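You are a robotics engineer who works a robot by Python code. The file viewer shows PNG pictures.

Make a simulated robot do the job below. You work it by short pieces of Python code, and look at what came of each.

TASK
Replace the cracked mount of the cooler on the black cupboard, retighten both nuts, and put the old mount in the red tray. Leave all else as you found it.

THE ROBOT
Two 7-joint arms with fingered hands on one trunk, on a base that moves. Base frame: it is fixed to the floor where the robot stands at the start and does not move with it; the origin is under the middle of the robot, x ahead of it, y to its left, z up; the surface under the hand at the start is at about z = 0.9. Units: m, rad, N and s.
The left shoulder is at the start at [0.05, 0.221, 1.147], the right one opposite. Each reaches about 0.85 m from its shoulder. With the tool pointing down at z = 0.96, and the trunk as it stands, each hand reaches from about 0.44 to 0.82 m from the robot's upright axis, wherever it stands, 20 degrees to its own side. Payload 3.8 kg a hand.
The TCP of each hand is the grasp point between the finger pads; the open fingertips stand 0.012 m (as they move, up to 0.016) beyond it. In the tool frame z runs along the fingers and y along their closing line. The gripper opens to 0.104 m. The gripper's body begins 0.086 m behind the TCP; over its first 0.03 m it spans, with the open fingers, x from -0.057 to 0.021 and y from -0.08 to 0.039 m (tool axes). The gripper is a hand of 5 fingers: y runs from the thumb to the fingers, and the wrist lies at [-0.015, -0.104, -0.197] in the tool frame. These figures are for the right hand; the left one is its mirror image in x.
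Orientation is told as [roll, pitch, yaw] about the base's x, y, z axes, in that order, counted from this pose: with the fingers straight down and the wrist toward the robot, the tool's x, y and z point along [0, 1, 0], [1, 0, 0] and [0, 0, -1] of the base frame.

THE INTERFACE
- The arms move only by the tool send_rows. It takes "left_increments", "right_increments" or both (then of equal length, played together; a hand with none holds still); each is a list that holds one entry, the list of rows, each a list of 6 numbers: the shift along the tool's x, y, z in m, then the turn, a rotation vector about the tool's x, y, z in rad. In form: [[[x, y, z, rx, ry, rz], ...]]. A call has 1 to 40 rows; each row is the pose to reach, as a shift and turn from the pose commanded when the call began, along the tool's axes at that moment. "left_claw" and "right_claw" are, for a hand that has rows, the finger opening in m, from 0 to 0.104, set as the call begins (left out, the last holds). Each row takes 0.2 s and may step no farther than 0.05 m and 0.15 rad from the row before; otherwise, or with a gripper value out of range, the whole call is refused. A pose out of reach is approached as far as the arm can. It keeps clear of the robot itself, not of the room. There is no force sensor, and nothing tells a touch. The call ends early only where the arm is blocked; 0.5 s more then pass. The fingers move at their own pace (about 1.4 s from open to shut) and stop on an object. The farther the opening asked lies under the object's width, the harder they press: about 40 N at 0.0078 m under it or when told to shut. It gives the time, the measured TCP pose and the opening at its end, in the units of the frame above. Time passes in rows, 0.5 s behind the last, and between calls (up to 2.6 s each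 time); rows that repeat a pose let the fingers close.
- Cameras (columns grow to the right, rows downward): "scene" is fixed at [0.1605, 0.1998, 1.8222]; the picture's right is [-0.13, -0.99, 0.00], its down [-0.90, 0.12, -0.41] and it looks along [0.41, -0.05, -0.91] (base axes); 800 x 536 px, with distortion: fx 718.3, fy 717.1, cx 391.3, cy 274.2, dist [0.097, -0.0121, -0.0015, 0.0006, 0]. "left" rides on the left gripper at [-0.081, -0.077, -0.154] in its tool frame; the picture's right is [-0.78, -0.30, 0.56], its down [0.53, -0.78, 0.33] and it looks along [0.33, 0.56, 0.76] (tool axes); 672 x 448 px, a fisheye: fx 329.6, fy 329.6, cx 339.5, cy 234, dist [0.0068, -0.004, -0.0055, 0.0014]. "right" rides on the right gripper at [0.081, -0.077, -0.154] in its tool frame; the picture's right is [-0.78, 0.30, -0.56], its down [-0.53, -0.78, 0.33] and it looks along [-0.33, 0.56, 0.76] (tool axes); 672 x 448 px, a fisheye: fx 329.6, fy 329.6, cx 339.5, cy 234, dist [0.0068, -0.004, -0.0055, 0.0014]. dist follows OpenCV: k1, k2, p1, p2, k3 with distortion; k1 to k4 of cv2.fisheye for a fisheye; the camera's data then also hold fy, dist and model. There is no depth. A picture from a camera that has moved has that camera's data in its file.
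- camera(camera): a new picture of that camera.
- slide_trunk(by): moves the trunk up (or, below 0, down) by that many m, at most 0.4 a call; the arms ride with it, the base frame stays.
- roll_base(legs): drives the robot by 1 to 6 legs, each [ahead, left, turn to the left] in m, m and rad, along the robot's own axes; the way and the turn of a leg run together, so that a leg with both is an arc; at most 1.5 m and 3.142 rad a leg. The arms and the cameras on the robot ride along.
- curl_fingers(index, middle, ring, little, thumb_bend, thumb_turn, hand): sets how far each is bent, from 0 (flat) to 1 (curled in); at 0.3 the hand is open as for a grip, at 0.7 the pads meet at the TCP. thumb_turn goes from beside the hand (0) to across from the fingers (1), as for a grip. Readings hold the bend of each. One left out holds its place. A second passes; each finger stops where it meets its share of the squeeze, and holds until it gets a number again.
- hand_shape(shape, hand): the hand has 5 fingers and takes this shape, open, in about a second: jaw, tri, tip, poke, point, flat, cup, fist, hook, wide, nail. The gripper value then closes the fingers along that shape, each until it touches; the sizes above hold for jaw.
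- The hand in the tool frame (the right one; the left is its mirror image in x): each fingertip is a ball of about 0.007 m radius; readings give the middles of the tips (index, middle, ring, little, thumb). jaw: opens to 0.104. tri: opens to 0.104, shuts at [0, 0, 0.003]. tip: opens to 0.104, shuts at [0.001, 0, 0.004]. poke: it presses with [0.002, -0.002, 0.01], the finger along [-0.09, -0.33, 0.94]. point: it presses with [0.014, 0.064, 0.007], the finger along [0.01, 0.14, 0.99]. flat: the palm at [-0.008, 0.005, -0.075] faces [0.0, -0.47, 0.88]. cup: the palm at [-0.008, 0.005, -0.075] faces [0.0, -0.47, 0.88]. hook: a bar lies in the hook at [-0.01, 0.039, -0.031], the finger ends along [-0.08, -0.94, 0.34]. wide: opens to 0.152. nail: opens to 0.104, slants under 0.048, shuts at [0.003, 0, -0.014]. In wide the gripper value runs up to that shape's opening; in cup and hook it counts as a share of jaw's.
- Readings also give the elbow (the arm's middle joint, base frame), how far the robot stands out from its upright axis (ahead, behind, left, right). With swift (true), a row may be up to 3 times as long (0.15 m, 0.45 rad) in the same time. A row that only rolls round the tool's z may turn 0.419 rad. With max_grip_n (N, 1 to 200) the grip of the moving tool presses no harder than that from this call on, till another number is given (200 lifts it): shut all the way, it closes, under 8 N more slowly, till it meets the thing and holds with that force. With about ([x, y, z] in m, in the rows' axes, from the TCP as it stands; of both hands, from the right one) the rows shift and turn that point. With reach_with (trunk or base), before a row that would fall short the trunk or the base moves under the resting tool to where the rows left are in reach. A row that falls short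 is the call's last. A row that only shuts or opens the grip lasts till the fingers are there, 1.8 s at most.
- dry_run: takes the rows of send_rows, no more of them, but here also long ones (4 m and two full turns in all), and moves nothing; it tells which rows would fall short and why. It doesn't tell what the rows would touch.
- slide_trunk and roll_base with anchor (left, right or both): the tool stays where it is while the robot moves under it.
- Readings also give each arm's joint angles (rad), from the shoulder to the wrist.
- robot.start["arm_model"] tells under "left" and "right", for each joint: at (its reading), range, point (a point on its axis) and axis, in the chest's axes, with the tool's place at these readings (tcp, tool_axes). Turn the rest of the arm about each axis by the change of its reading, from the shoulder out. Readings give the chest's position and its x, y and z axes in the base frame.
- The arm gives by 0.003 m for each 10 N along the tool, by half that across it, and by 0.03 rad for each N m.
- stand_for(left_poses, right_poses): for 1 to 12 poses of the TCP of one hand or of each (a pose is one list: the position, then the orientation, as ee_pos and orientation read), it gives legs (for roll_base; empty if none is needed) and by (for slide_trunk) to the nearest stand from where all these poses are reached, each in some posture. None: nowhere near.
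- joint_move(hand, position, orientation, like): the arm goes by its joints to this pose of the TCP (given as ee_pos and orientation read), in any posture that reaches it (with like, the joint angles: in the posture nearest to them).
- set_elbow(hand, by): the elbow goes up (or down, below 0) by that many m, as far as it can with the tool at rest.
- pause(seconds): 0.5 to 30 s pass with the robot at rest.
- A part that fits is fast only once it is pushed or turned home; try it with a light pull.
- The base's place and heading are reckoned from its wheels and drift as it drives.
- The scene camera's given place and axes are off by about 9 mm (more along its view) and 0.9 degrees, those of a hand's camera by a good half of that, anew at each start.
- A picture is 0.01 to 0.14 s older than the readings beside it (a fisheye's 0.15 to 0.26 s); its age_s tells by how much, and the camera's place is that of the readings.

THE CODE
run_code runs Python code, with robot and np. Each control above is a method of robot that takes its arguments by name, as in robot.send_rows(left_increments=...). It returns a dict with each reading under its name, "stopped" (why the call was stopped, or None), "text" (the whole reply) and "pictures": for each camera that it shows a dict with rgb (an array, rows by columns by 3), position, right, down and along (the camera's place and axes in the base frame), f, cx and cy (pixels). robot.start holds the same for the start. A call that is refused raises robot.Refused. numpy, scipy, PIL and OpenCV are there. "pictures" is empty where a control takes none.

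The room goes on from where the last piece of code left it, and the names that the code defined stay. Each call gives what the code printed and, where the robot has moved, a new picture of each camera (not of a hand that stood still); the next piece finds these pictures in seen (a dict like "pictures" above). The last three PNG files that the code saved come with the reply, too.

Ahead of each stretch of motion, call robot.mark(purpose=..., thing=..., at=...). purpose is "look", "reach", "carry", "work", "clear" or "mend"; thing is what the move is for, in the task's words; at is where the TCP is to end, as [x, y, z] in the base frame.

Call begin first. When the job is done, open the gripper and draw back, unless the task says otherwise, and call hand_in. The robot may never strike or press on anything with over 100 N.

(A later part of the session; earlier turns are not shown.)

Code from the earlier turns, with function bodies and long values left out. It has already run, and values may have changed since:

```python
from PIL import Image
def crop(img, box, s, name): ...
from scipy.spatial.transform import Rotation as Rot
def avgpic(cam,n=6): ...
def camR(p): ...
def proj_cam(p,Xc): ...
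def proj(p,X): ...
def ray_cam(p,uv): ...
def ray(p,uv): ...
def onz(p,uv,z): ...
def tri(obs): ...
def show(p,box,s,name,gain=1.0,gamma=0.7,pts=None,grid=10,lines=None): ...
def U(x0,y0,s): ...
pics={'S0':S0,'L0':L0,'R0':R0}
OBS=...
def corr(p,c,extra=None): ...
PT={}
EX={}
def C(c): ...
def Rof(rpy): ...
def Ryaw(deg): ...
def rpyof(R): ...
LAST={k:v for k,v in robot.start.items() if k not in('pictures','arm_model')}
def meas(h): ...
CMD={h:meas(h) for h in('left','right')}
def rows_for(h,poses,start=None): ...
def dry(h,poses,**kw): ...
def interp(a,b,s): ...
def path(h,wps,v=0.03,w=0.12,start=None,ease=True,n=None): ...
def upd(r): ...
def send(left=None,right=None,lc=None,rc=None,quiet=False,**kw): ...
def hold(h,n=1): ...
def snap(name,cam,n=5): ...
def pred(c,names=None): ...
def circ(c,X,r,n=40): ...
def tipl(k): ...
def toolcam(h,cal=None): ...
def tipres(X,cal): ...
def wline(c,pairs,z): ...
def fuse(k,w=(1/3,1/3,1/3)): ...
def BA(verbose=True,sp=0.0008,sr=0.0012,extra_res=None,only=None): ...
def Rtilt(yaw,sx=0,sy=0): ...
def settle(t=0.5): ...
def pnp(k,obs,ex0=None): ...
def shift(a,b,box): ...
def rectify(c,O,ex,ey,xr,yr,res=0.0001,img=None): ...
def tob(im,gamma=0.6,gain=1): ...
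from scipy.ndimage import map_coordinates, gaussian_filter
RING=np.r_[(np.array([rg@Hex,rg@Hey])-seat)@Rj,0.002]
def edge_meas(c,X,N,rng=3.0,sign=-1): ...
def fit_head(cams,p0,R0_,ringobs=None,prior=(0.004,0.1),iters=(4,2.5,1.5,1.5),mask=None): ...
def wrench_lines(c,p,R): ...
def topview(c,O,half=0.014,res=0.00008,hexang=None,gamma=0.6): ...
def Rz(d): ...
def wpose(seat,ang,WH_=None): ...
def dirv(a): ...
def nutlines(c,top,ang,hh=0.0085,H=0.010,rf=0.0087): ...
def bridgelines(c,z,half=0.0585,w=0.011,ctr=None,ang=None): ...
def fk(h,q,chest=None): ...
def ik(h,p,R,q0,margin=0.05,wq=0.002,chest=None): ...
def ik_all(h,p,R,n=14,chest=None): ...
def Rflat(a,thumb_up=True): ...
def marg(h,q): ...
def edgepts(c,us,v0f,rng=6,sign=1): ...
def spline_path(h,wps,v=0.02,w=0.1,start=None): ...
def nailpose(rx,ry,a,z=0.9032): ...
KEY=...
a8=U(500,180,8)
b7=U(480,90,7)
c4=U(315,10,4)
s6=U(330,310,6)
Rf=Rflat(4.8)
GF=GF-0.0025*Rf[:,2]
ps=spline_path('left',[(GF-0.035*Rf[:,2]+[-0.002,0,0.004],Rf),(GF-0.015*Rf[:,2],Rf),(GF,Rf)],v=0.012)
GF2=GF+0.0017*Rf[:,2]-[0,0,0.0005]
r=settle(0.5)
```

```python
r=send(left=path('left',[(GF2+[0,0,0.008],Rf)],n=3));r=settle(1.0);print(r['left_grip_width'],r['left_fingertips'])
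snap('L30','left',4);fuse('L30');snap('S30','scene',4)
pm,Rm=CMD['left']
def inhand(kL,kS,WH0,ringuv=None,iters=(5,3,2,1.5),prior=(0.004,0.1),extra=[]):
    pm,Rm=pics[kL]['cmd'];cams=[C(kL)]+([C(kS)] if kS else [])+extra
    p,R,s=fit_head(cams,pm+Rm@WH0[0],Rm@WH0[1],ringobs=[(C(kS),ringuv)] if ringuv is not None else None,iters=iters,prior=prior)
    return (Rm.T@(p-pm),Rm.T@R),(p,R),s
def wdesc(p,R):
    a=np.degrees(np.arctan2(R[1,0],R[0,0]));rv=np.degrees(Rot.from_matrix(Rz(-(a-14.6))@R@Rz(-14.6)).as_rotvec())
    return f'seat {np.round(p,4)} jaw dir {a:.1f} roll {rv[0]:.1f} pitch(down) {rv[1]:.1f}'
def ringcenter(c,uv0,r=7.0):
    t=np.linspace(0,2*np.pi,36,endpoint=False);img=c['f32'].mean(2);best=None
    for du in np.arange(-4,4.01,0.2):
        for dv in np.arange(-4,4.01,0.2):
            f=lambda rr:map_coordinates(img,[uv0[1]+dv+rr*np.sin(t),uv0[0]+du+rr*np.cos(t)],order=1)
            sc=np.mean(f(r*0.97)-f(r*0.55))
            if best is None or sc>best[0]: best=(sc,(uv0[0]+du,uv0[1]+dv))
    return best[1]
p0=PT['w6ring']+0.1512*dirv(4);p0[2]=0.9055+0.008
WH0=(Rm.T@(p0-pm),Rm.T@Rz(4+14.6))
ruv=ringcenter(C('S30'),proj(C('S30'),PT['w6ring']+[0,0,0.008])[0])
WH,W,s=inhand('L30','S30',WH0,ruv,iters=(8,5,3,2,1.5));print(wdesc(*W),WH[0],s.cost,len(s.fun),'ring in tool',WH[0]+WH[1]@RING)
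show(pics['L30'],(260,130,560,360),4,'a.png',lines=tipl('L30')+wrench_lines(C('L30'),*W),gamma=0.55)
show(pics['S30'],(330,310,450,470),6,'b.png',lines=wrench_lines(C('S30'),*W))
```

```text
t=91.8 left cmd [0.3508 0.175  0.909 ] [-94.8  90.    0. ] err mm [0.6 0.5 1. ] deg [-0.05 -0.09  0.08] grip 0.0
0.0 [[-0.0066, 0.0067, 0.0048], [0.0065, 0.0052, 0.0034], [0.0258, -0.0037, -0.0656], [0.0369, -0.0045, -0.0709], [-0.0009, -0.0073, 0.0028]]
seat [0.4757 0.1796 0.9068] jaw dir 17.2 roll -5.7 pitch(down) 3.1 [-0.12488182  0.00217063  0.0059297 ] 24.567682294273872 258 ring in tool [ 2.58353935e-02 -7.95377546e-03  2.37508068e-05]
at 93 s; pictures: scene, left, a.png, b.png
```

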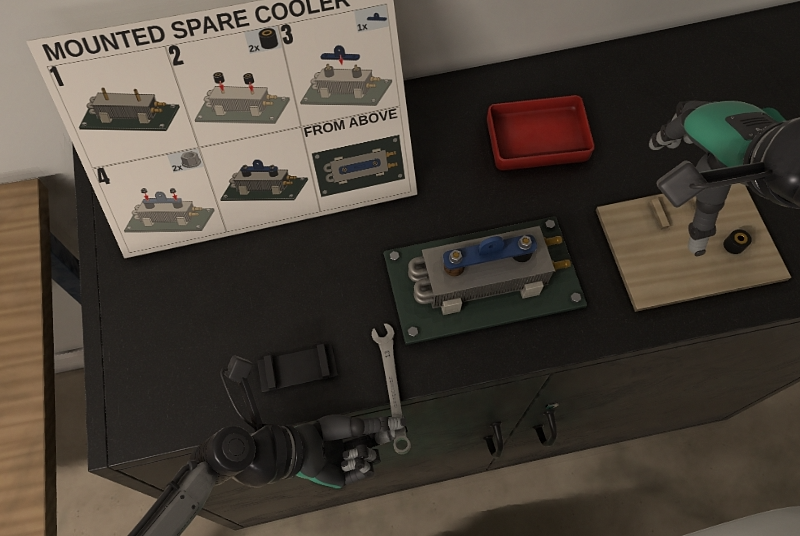

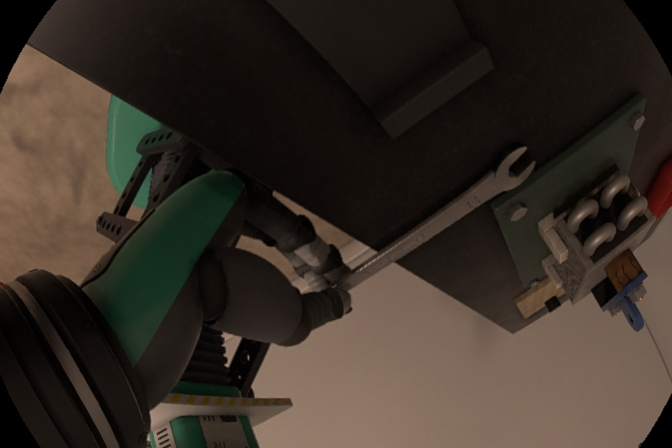

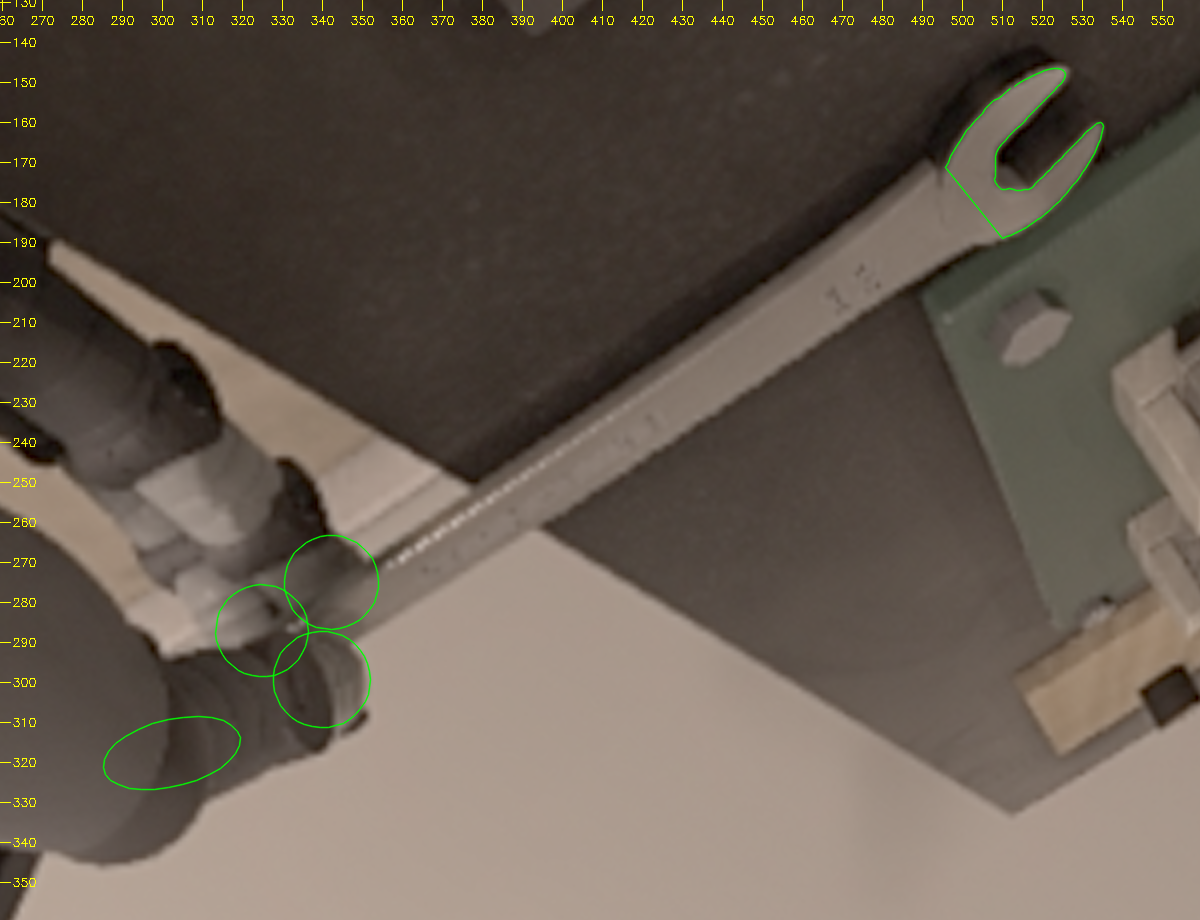

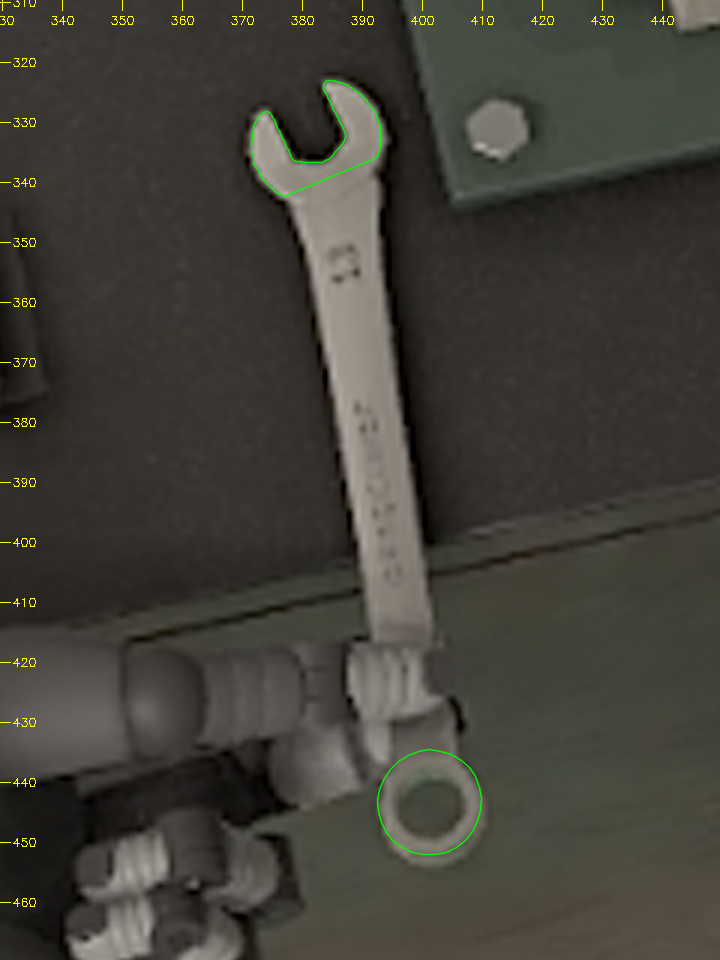

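```python
r=send(left=path('left',[(GF2+[0,0,0.018],Rf)],n=4),lc=0.0,max_grip_n=200);print(r['left_fingertips']);r=settle(1.0);print(r['left_grip_width'],r['left_fingertips'],r['left_bend'])
snap('L31','left',4);fuse('L31');snap('S31','scene',4)
ruv=ringcenter(C('S31'),proj(C('S31'),PT['w6ring']+[0,0,0.018])[0])
WH,W,s=inhand('L31','S31',WH,ruv,iters=(10,7,5,3,2,1.5),prior=(0.008,0.15));print(wdesc(*W),WH[0],s.cost,len(s.fun),'ring in tool',WH[0]+WH[1]@RING)
show(pics['L31'],(260,130,560,360),4,'a.png',lines=tipl('L31')+wrench_lines(C('L31'),*W),gamma=0.55)
show(pics['S31'],(330,310,450,470),6,'b.png',lines=wrench_lines(C('S31'),*W))
```

```text
t=93.9 left cmd [0.3508 0.175  0.919 ] [-94.8  90.    0. ] err mm [1.8 0.2 0.7] deg [-0.1  -0.02  0.2 ] grip 0.0
[[-0.0098, 0.0054, 0.0044], [0.0088, 0.0047, 0.0032], [0.0258, -0.0037, -0.0656], [0.0369, -0.0045, -0.0709], [-0.0008, -0.0075, 0.0018]]
0.0 [[-0.0098, 0.0054, 0.0044], [0.0088, 0.0047, 0.0032], [0.0258, -0.0037, -0.0656], [0.0369, -0.0045, -0.0709], [-0.0008, -0.0075, 0.0018]] [0.68, 0.71, 1.0, 1.0, 0.7, 1.0]
seat [0.4766 0.1823 0.9176] jaw dir 18.0 roll -8.3 pitch(down) 2.7 [-0.12596873  0.00139756  0.00332813] 21.788904848216998 258 ring in tool [ 0.02487757 -0.00775107 -0.00051348]
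at 95 s; pictures: scene, left, a.png, b.png
```

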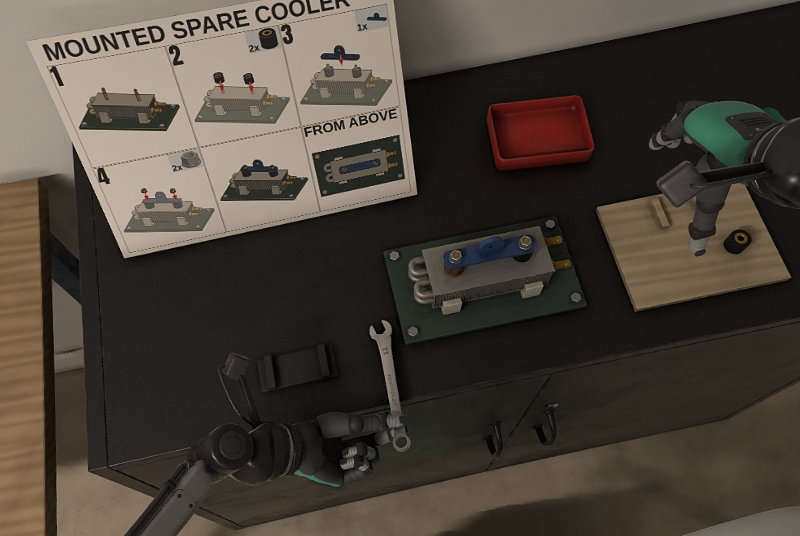

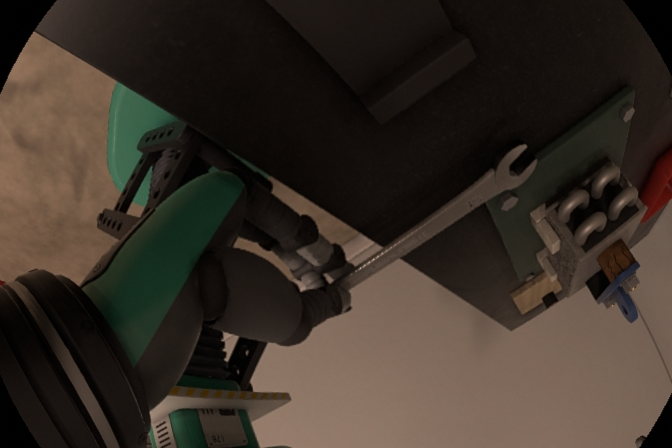

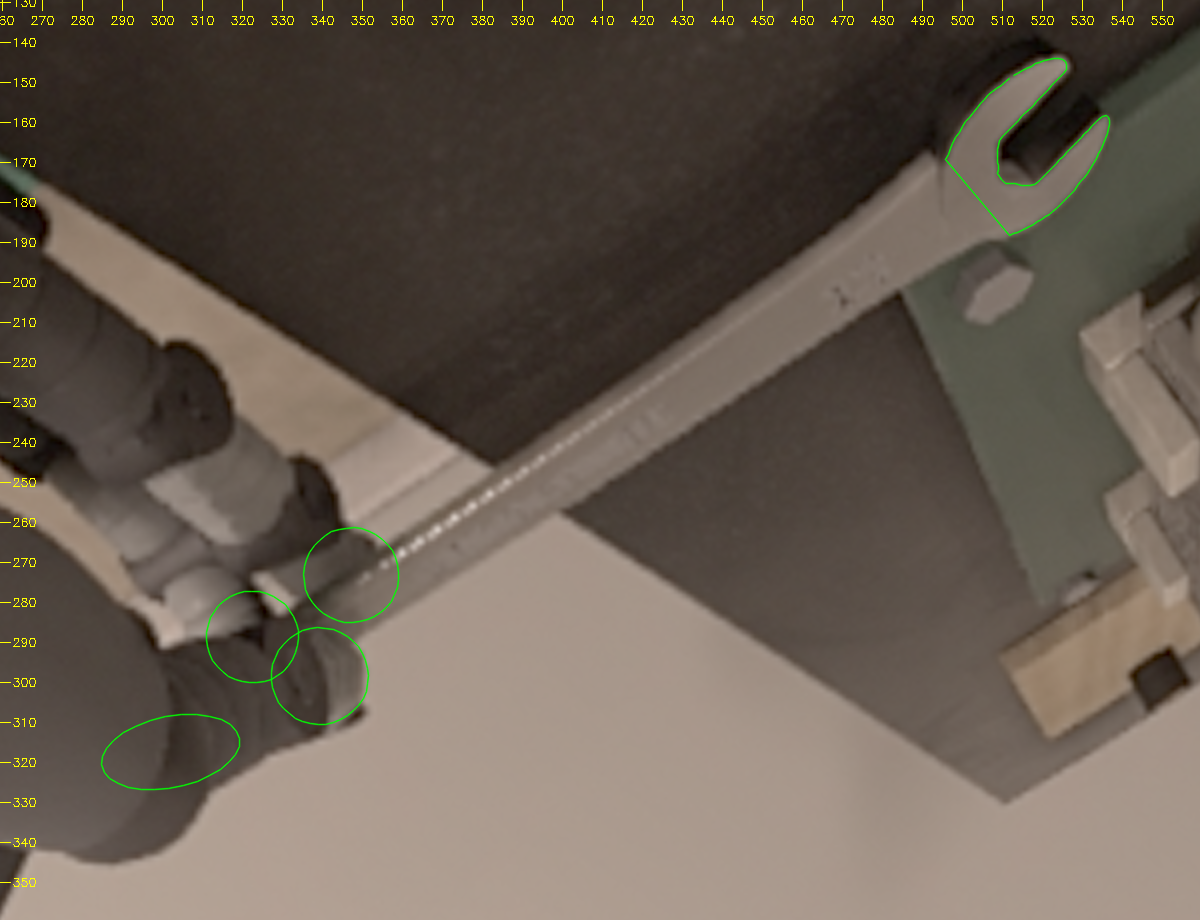

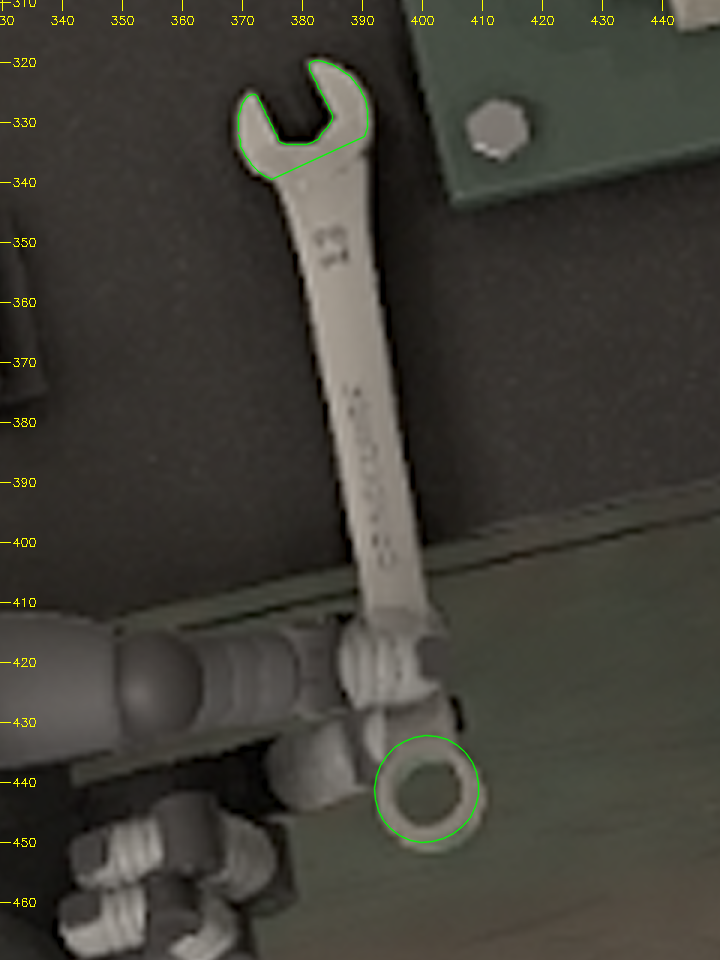

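```python
r=settle(4.0);print(r['left_grip_width'],r['left_fingertips'],r['left_bend'])
snap('L32','left',4);fuse('L32');snap('S32','scene',4)
ruv=ringcenter(C('S32'),ruv)
WH,W,s=inhand('L32','S32',WH,ruv,iters=(5,3,2,1.5),prior=(0.008,0.15));print(wdesc(*W),WH[0],s.cost,len(s.fun),'ring in tool',WH[0]+WH[1]@RING)
show(pics['L32'],(260,130,560,360),4,'a.png',lines=tipl('L32')+wrench_lines(C('L32'),*W),gamma=0.55)
```

```text
0.0 [[-0.0098, 0.0054, 0.0044], [0.0083, 0.0048, 0.004], [0.0258, -0.0037, -0.0656], [0.0369, -0.0045, -0.0709], [-0.0008, -0.0075, 0.0018]] [0.69, 0.71, 1.0, 1.0, 0.7, 1.0]
seat [0.4766 0.1848 0.9215] jaw dir 19.2 roll -8.7 pitch(down) 0.9 [-0.12619295 -0.00254994  0.00077962] 21.32042489133684 258 ring in tool [ 0.02491633 -0.00687683  0.00021068]
at 99 s; pictures: scene, a.png
```

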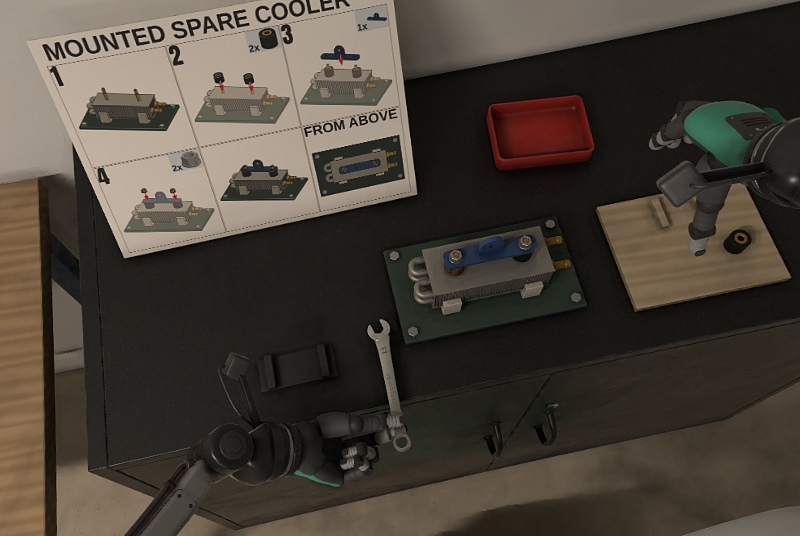

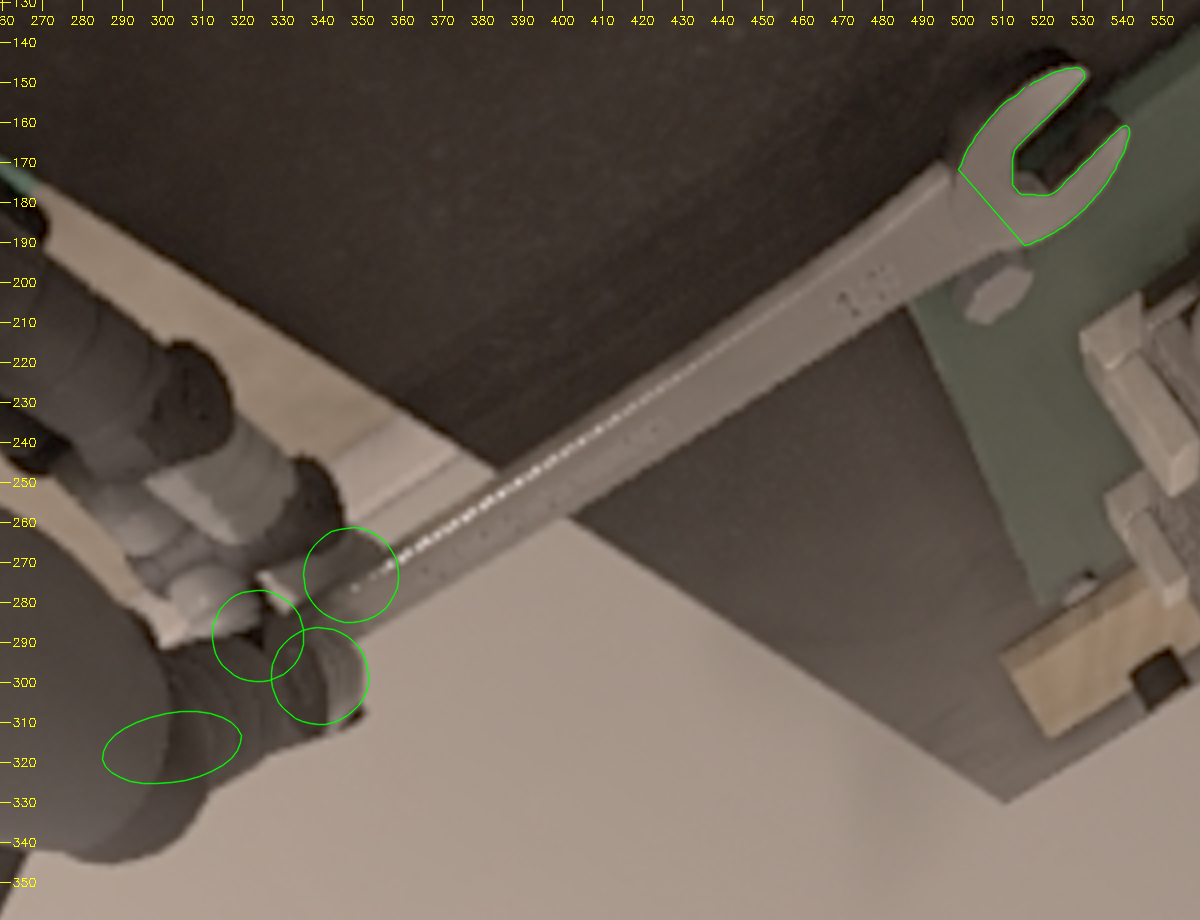

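```python
NL=PT['studL'].copy();NR=PT['studR'].copy()
pre=wpose(NL-0.027*dirv(5.2)+[0,0,0.003],5.2);print(pre[0])
ps=spline_path('left',[(CMD['left'][0]+[0.002,0,0.05],interp(CMD['left'],pre,0.2)[1]),([0.368,0.165,1.002],interp(CMD['left'],pre,0.5)[1]),pre],v=0.016,w=0.06)
print(len(ps),dry('left',ps+[wpose(NL,a) for a in(5,20,35,50,60)])['text'][:300])
robot.mark(purpose='carry',thing='spanner to the left nut',at=wpose(NL,5.2)[0].tolist())
r=send(left=ps);r=settle(0.8);print(r['left_fingertips'],r['left_joint angles'])
def look_wrench(n,iters=(6,4,2.5,1.5),prior=(0.006,0.1),mask=None):
    global WH,W
    kL,kS=f'L{n}',f'S{n}'
    snap(kL,'left',5);fuse(kL);snap(kS,'scene',5)
    pm,Rm=CMD['left'];ruv=ringcenter(C(kS),proj(C(kS),pm+Rm@(WH[0]+WH[1]@RING))[0]+[0,1.0],r=7.6)
    p,R,s=fit_head([C(kL),C(kS)],pm+Rm@WH[0],Rm@WH[1],ringobs=None,iters=iters,prior=prior,mask=mask)
    W=(p,R);WH=(Rm.T@(p-pm),Rm.T@R)
    print(wdesc(*W),'in tool',np.round(WH[0],4),'cost',round(s.cost,1),len(s.fun),'ring in tool',np.round(WH[0]+WH[1]@RING,4),'ring px res',np.round(np.array(ruv)-proj(C(kS),p+R@RING)[0],1))
    return kL,kS
def around(c,X,hw,hh=None):
    u,v=proj(c,X)[0];hh=hh or hw;return (int(u-hw),int(v-hh),int(u+hw),int(v+hh))
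kL,kS=look_wrench(33)
c=C(kL);show(c,around(c,NL-0.012*dirv(5),70,55),8,'a.png',lines=wrench_lines(c,*W)+nutlines(c,NL,5.2,H=0.0095),gamma=0.6)
c=C(kS);show(c,around(c,NL-0.075*dirv(-5),50,85),6,'b.png',lines=wrench_lines(c,*W)+nutlines(c,NL,5.2,H=0.0095))
```

```text
[0.3818408  0.09679091 0.9994354 ]
12 every row is in reach
left fingertips at the last pose, as now bent (base frame): [[0.454, -0.006, 0.992], [0.44, -0.019, 0.992], [0.38, 0.017, 1.011], [0.368, 0.012, 1.013], [0.446, -0.012, 1.004]]
t=101.8 left cmd [0.3818 0.0968 0.9994] [-5.9 81.3 74.7] err mm [1.3 1.2 0.7] deg [ 0.24 -0.08  0.28] grip 0.0
[[-0.0087, 0.0045, 0.0052], [0.0083, 0.0048, 0.004], [0.0258, -0.0037, -0.0656], [0.0369, -0.0045, -0.0709], [-0.0008, -0.0075, 0.0018]] [0.862, 1.201, -0.681, 2.149, 1.99, -1.306, 2.183]
seat [0.5055 0.0729 1.002 ] jaw dir 3.5 roll -0.6 pitch(down) 1.6 in tool [-0.1259 -0.0011  0.0032] cost 32.8 256 ring in tool [ 0.0249 -0.009  -0.0026] ring px res [1.4 1.4]
at 103 s; pictures: scene, left, a.png, b.png
```

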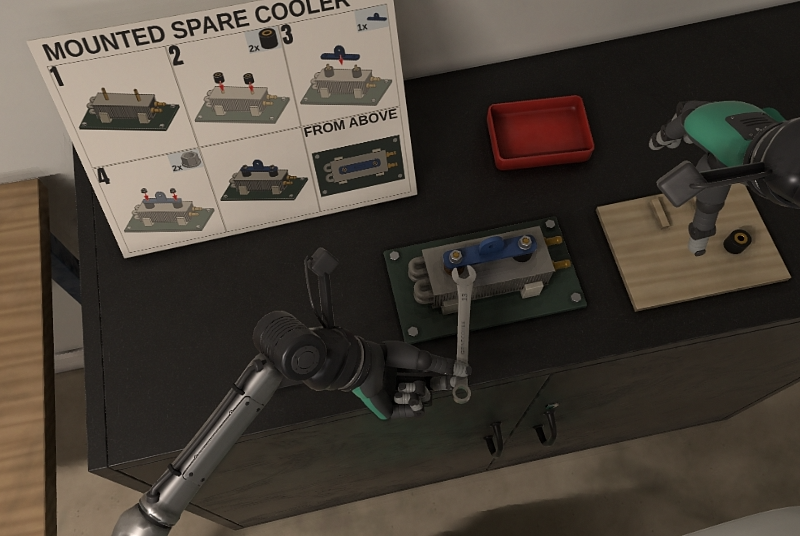

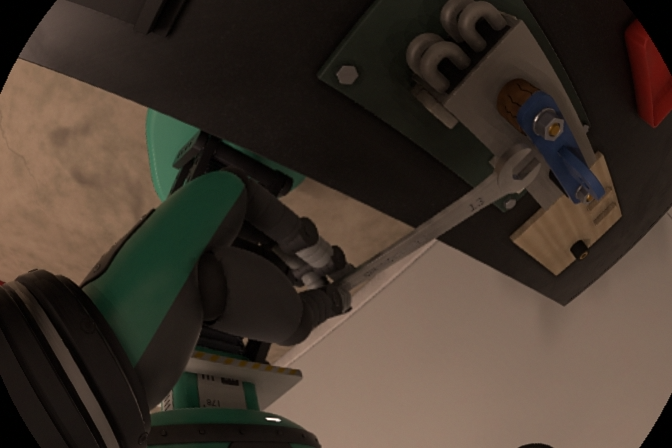

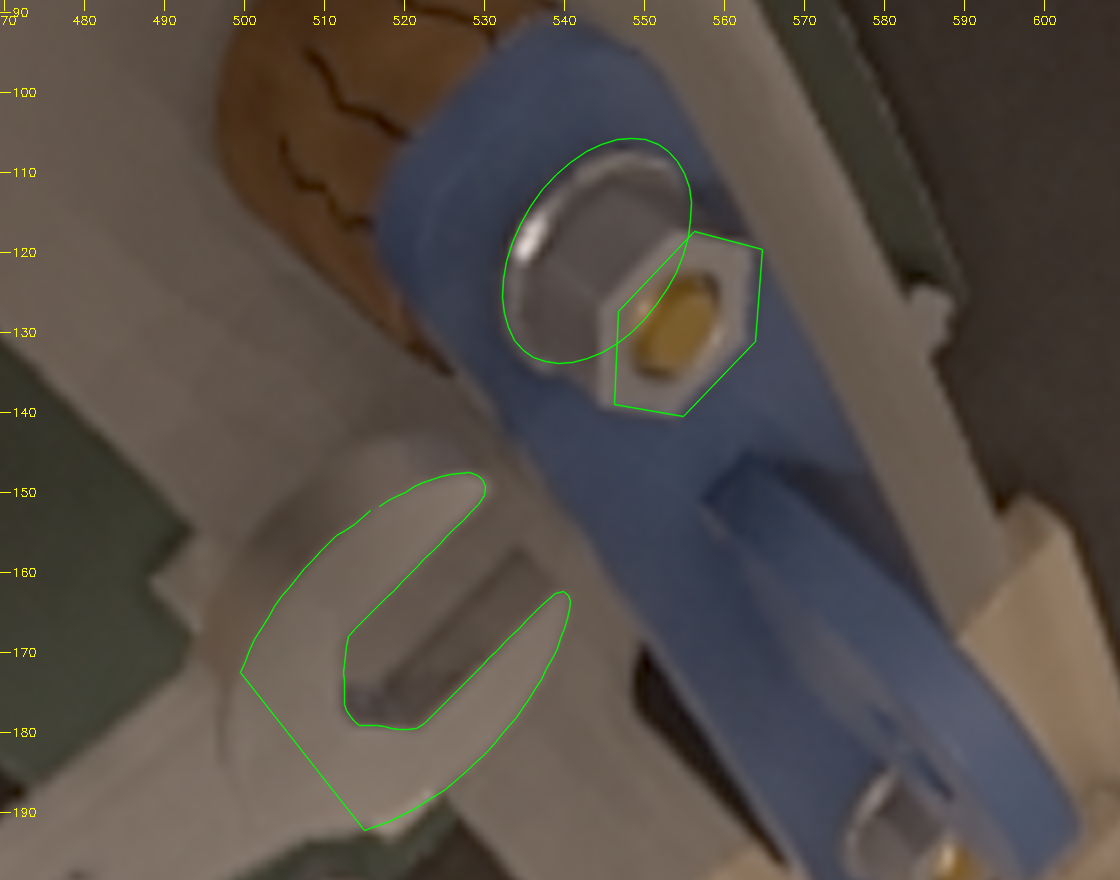

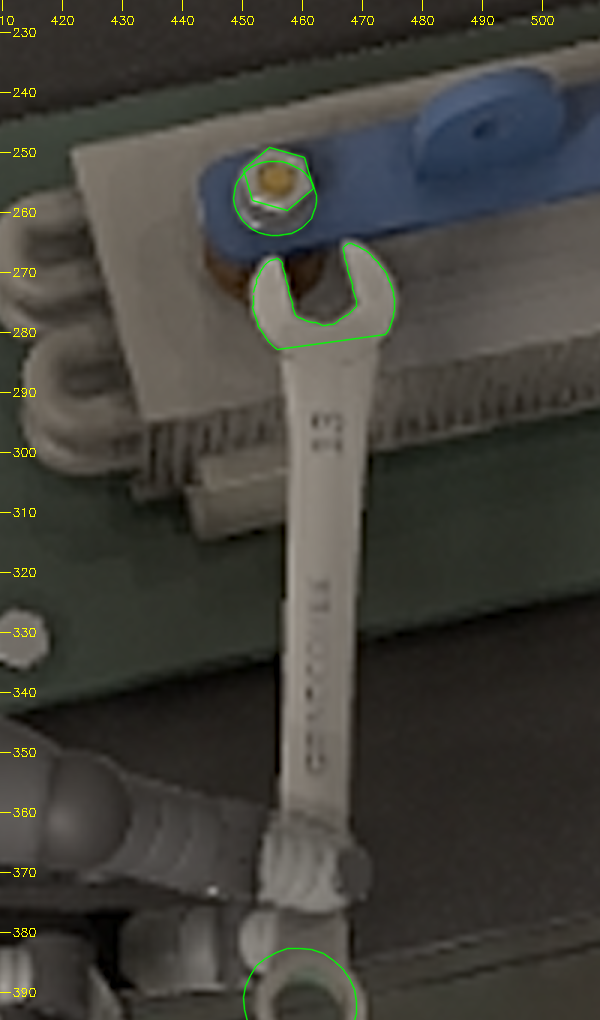

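```python
def look_wrench(n,iters=(6,4,2.5,1.5),prior=(0.006,0.1),mask=None,target=None,ang=5.2,W0=None,useS=True,ex=None):
    global WH,W
    kL,kS=f'L{n}',f'S{n}'
    snap(kL,'left',5);fuse(kL);snap(kS,'scene',5)
    if ex is not None: EX[kL]=ex
    pm,Rm=CMD['left'];p0,R0_=W0 or (pm+Rm@WH[0],Rm@WH[1])
    ruv=np.array(ringcenter(C(kS),proj(C(kS),pm+Rm@(WH[0]+WH[1]@RING))[0]+[0,1.0],r=7.6))-[0,1.0]
    p,R,s=fit_head([C(kL),C(kS)],p0,R0_,ringobs=[(C(kS),ruv)],iters=iters,prior=prior,mask=mask)
    W=(p,R);WH=(Rm.T@(p-pm),Rm.T@R)
    print(wdesc(*W),'in tool',np.round(WH[0],4),'cost',round(s.cost,1),len(s.fun),'ring in tool',np.round(WH[0]+WH[1]@RING,4),'ring px res',np.round(ruv-proj(C(kS),p+R@RING)[0],1))
    if target is not None:
        d=p-target;print('seat rel nut: along %.1f lateral(left) %.1f up %.1f mm'%(d@dirv(ang)*1e3,d@dirv(ang+90)*1e3,d[2]*1e3))
        c=C(kL);a=show(c,around(c,target-0.004*dirv(ang),45,45),9,None,lines=wrench_lines(c,*W)+nutlines(c,target-[0,0,0.0006],ang,H=0.009)[:1],gamma=0.6)
        c=C(kS);b=show(c,around(c,target-0.004*dirv(ang),22.5,22.5),18,None,lines=wrench_lines(c,*W)+nutlines(c,target-[0,0,0.0006],ang,H=0.009)[:1])
        Image.fromarray(np.hstack([a[:800],b[:800]])).save('a.png')
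    return kL,kS
kL,kS=look_wrench(33,target=NL)
ZW=np.array([0,0,-0.0010])
r=send(left=path('left',[wpose(NL-0.016*dirv(5.2)+ZW,5.2)],v=0.005));r=settle(0.7);print(r['left_fingertips'])
kL,kS=look_wrench(34,target=NL)
```

```text
seat [0.5055 0.0729 1.002 ] jaw dir 4.1 roll -0.5 pitch(down) 1.4 in tool [-0.1259 -0.0011  0.0032] cost 32.9 258 ring in tool [ 0.025  -0.0085 -0.0009] ring px res [0.  0.1]
seat rel nut: along -27.8 lateral(left) -2.0 up 1.2 mm
t=103.6 left cmd [0.393  0.0975 0.9943] [-14.1  80.6  67.8] err mm [ 1.   0.9 -0.1] deg [-0.3   0.06  0.07] grip 0.0
[[-0.0087, 0.0045, 0.0052], [0.0083, 0.0048, 0.004], [0.0258, -0.0037, -0.0656], [0.0369, -0.0045, -0.0709], [-0.0008, -0.0075, 0.0018]]
seat [0.5164 0.0762 1.0002] jaw dir 5.0 roll 0.0 pitch(down) -0.2 in tool [-0.1253 -0.0015  0.0029] cost 35.0 258 ring in tool [ 0.0256 -0.0084 -0.0016] ring px res [ 0.  -0.3]
seat rel nut: along -16.6 lateral(left) 0.3 up -0.6 mm
at 104 s; pictures: scene, left, a.png
```

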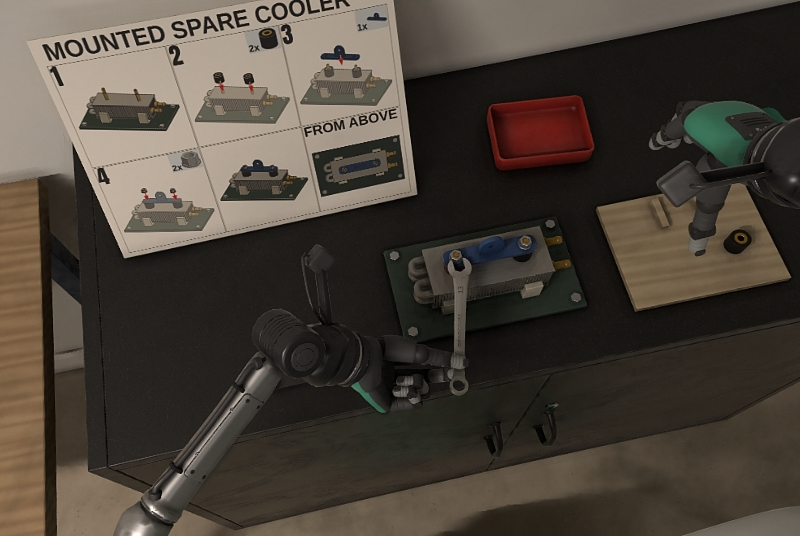

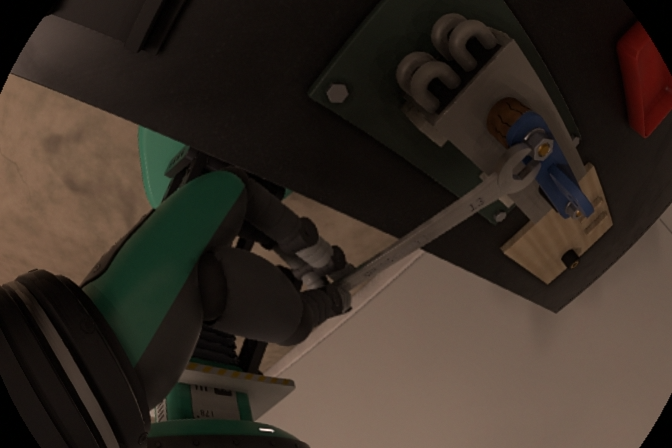

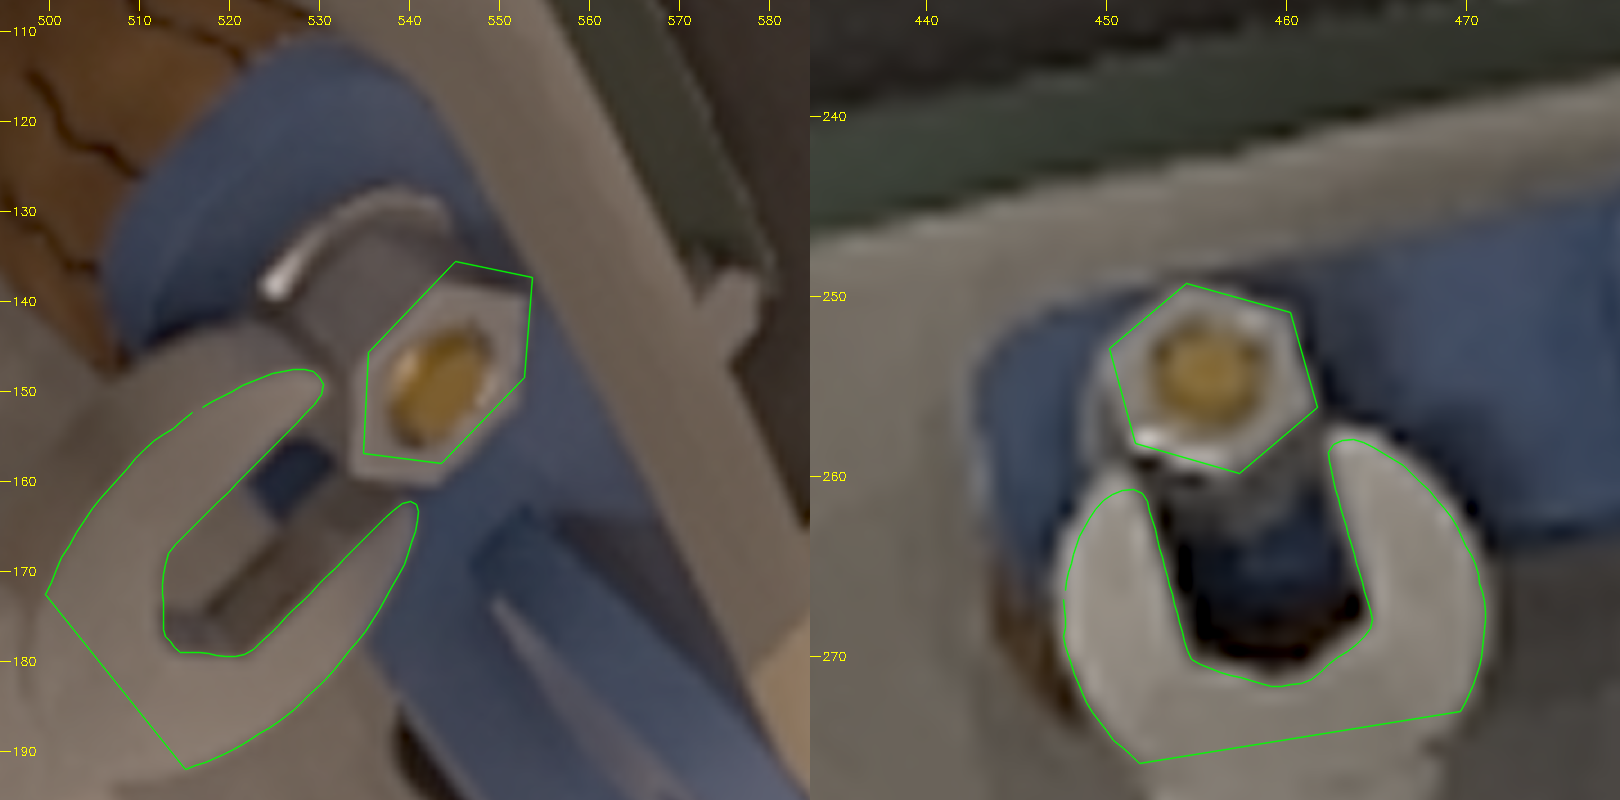

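```python
robot.mark(purpose='work',thing='left nut, loosen with the spanner',at=wpose(NL,45)[0].tolist())
r=send(left=path('left',[wpose(NL+0.0003*dirv(5.2)+ZW,5.2)],v=0.003));r=settle(0.5);print(r['left_fingertips'])
kL,kS=look_wrench(35,target=NL,iters=(3,2,1.5))
```

```text
t=106.2 left cmd [0.4098 0.0982 0.9942] [-13.1  80.7  68.9] err mm [-0.2  1.6 -0.3] deg [-0.23 -0.05 -0.13] grip 0.0
[[-0.0088, 0.0018, 0.0033], [0.0093, 0.003, 0.003], [0.0258, -0.0037, -0.0656], [0.0367, -0.0049, -0.0714], [-0.001, -0.0039, 0.0016]]
seat [0.5323 0.0777 0.9988] jaw dir 5.2 roll -4.2 pitch(down) -0.8 in tool [-0.1243 -0.0004  0.003 ] cost 38.1 238 ring in tool [ 0.0267 -0.0052 -0.0012] ring px res [ 0.  -0.2]
seat rel nut: along -0.6 lateral(left) 0.3 up -2.0 mm
at 107 s; pictures: scene, left, a.png
```

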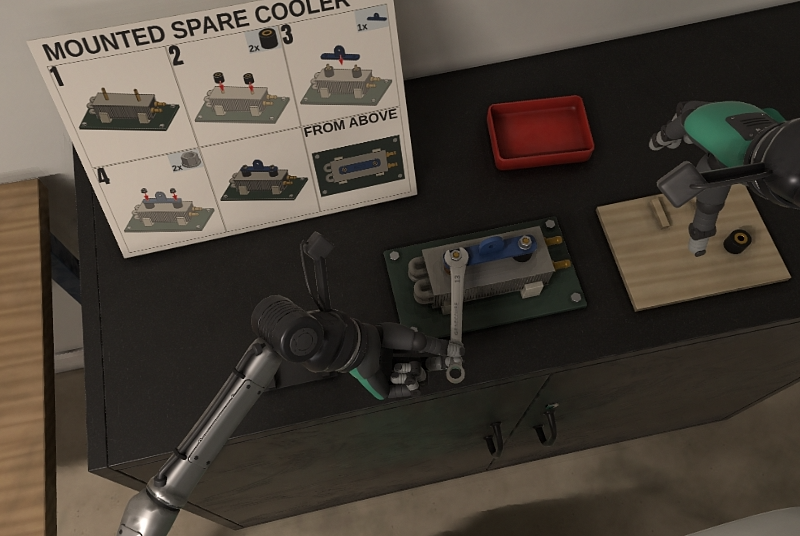

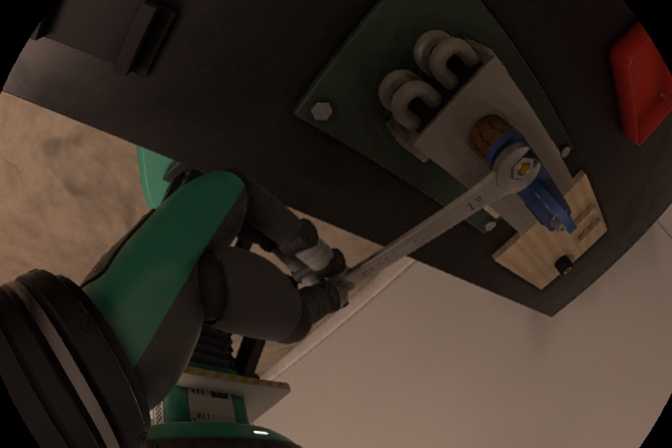

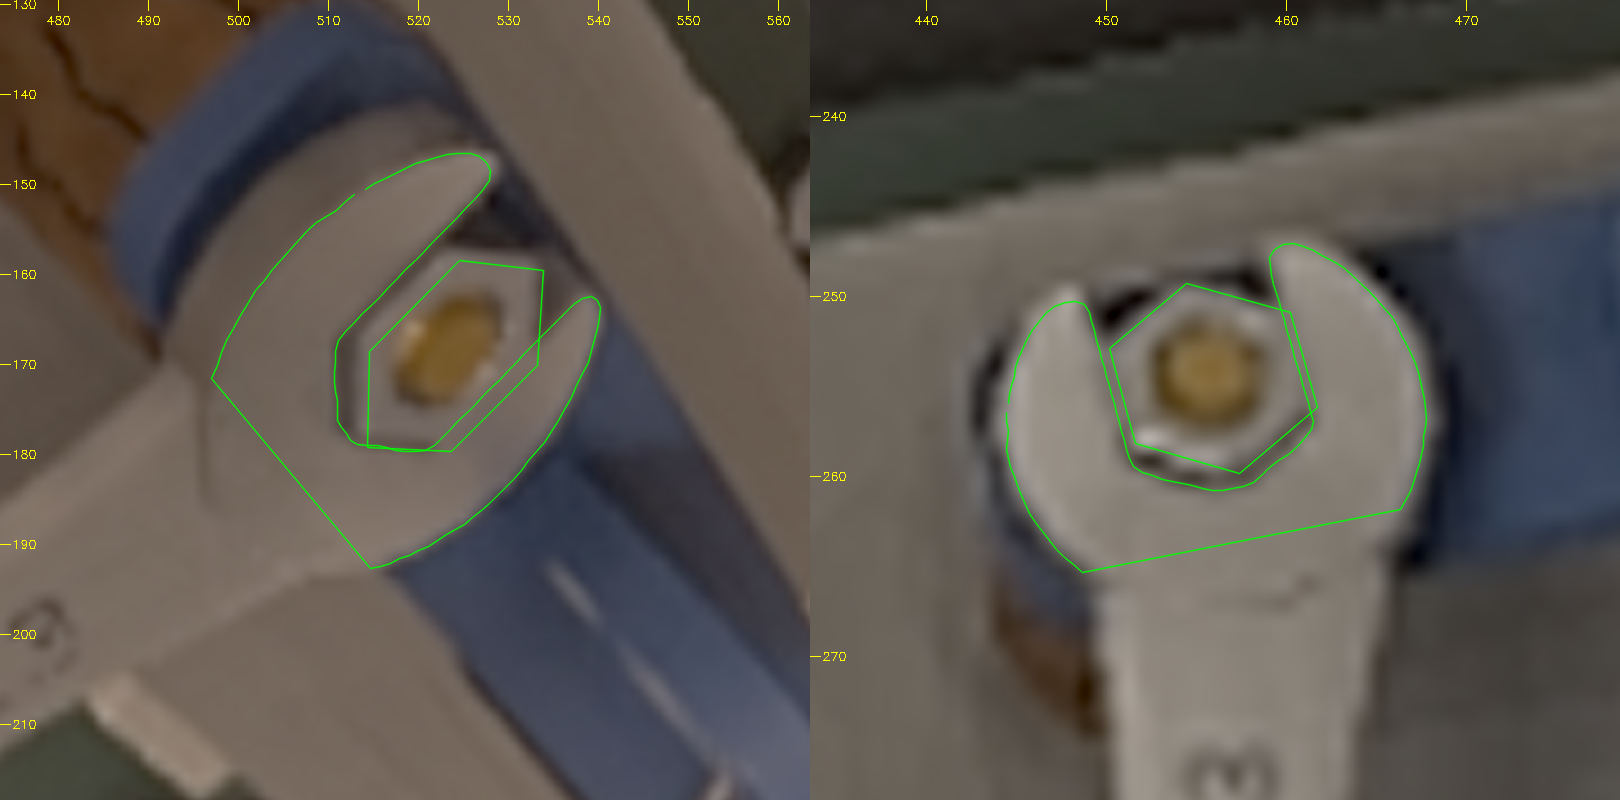

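```python
ims=[];ims2=[]
for n in(34,35):
    c=C(f'S{n}');ims.append(show(c,around(c,pics[f'L{n}']['cmd'][0]+[0,0.01,0],35,30),11,None,gamma=0.55)[:640,:760])
    ims2.append(show(pics[f'L{n}'],(285,235,385,325),8,None,gamma=0.5,lines=tipl(f'L{n}')))
Image.fromarray(np.hstack(ims)).save('a.png');Image.fromarray(np.hstack(ims2)).save('b.png')
print(LAST['left_bend'],LAST['left_fingertips'])
```

```text
[0.7, 0.71, 1.0, 1.0, 0.71, 1.0] [[-0.0088, 0.0018, 0.0033], [0.0093, 0.003, 0.003], [0.0258, -0.0037, -0.0656], [0.0367, -0.0049, -0.0714], [-0.001, -0.0039, 0.0016]]
at 107 s; pictures: a.png, b.png
```

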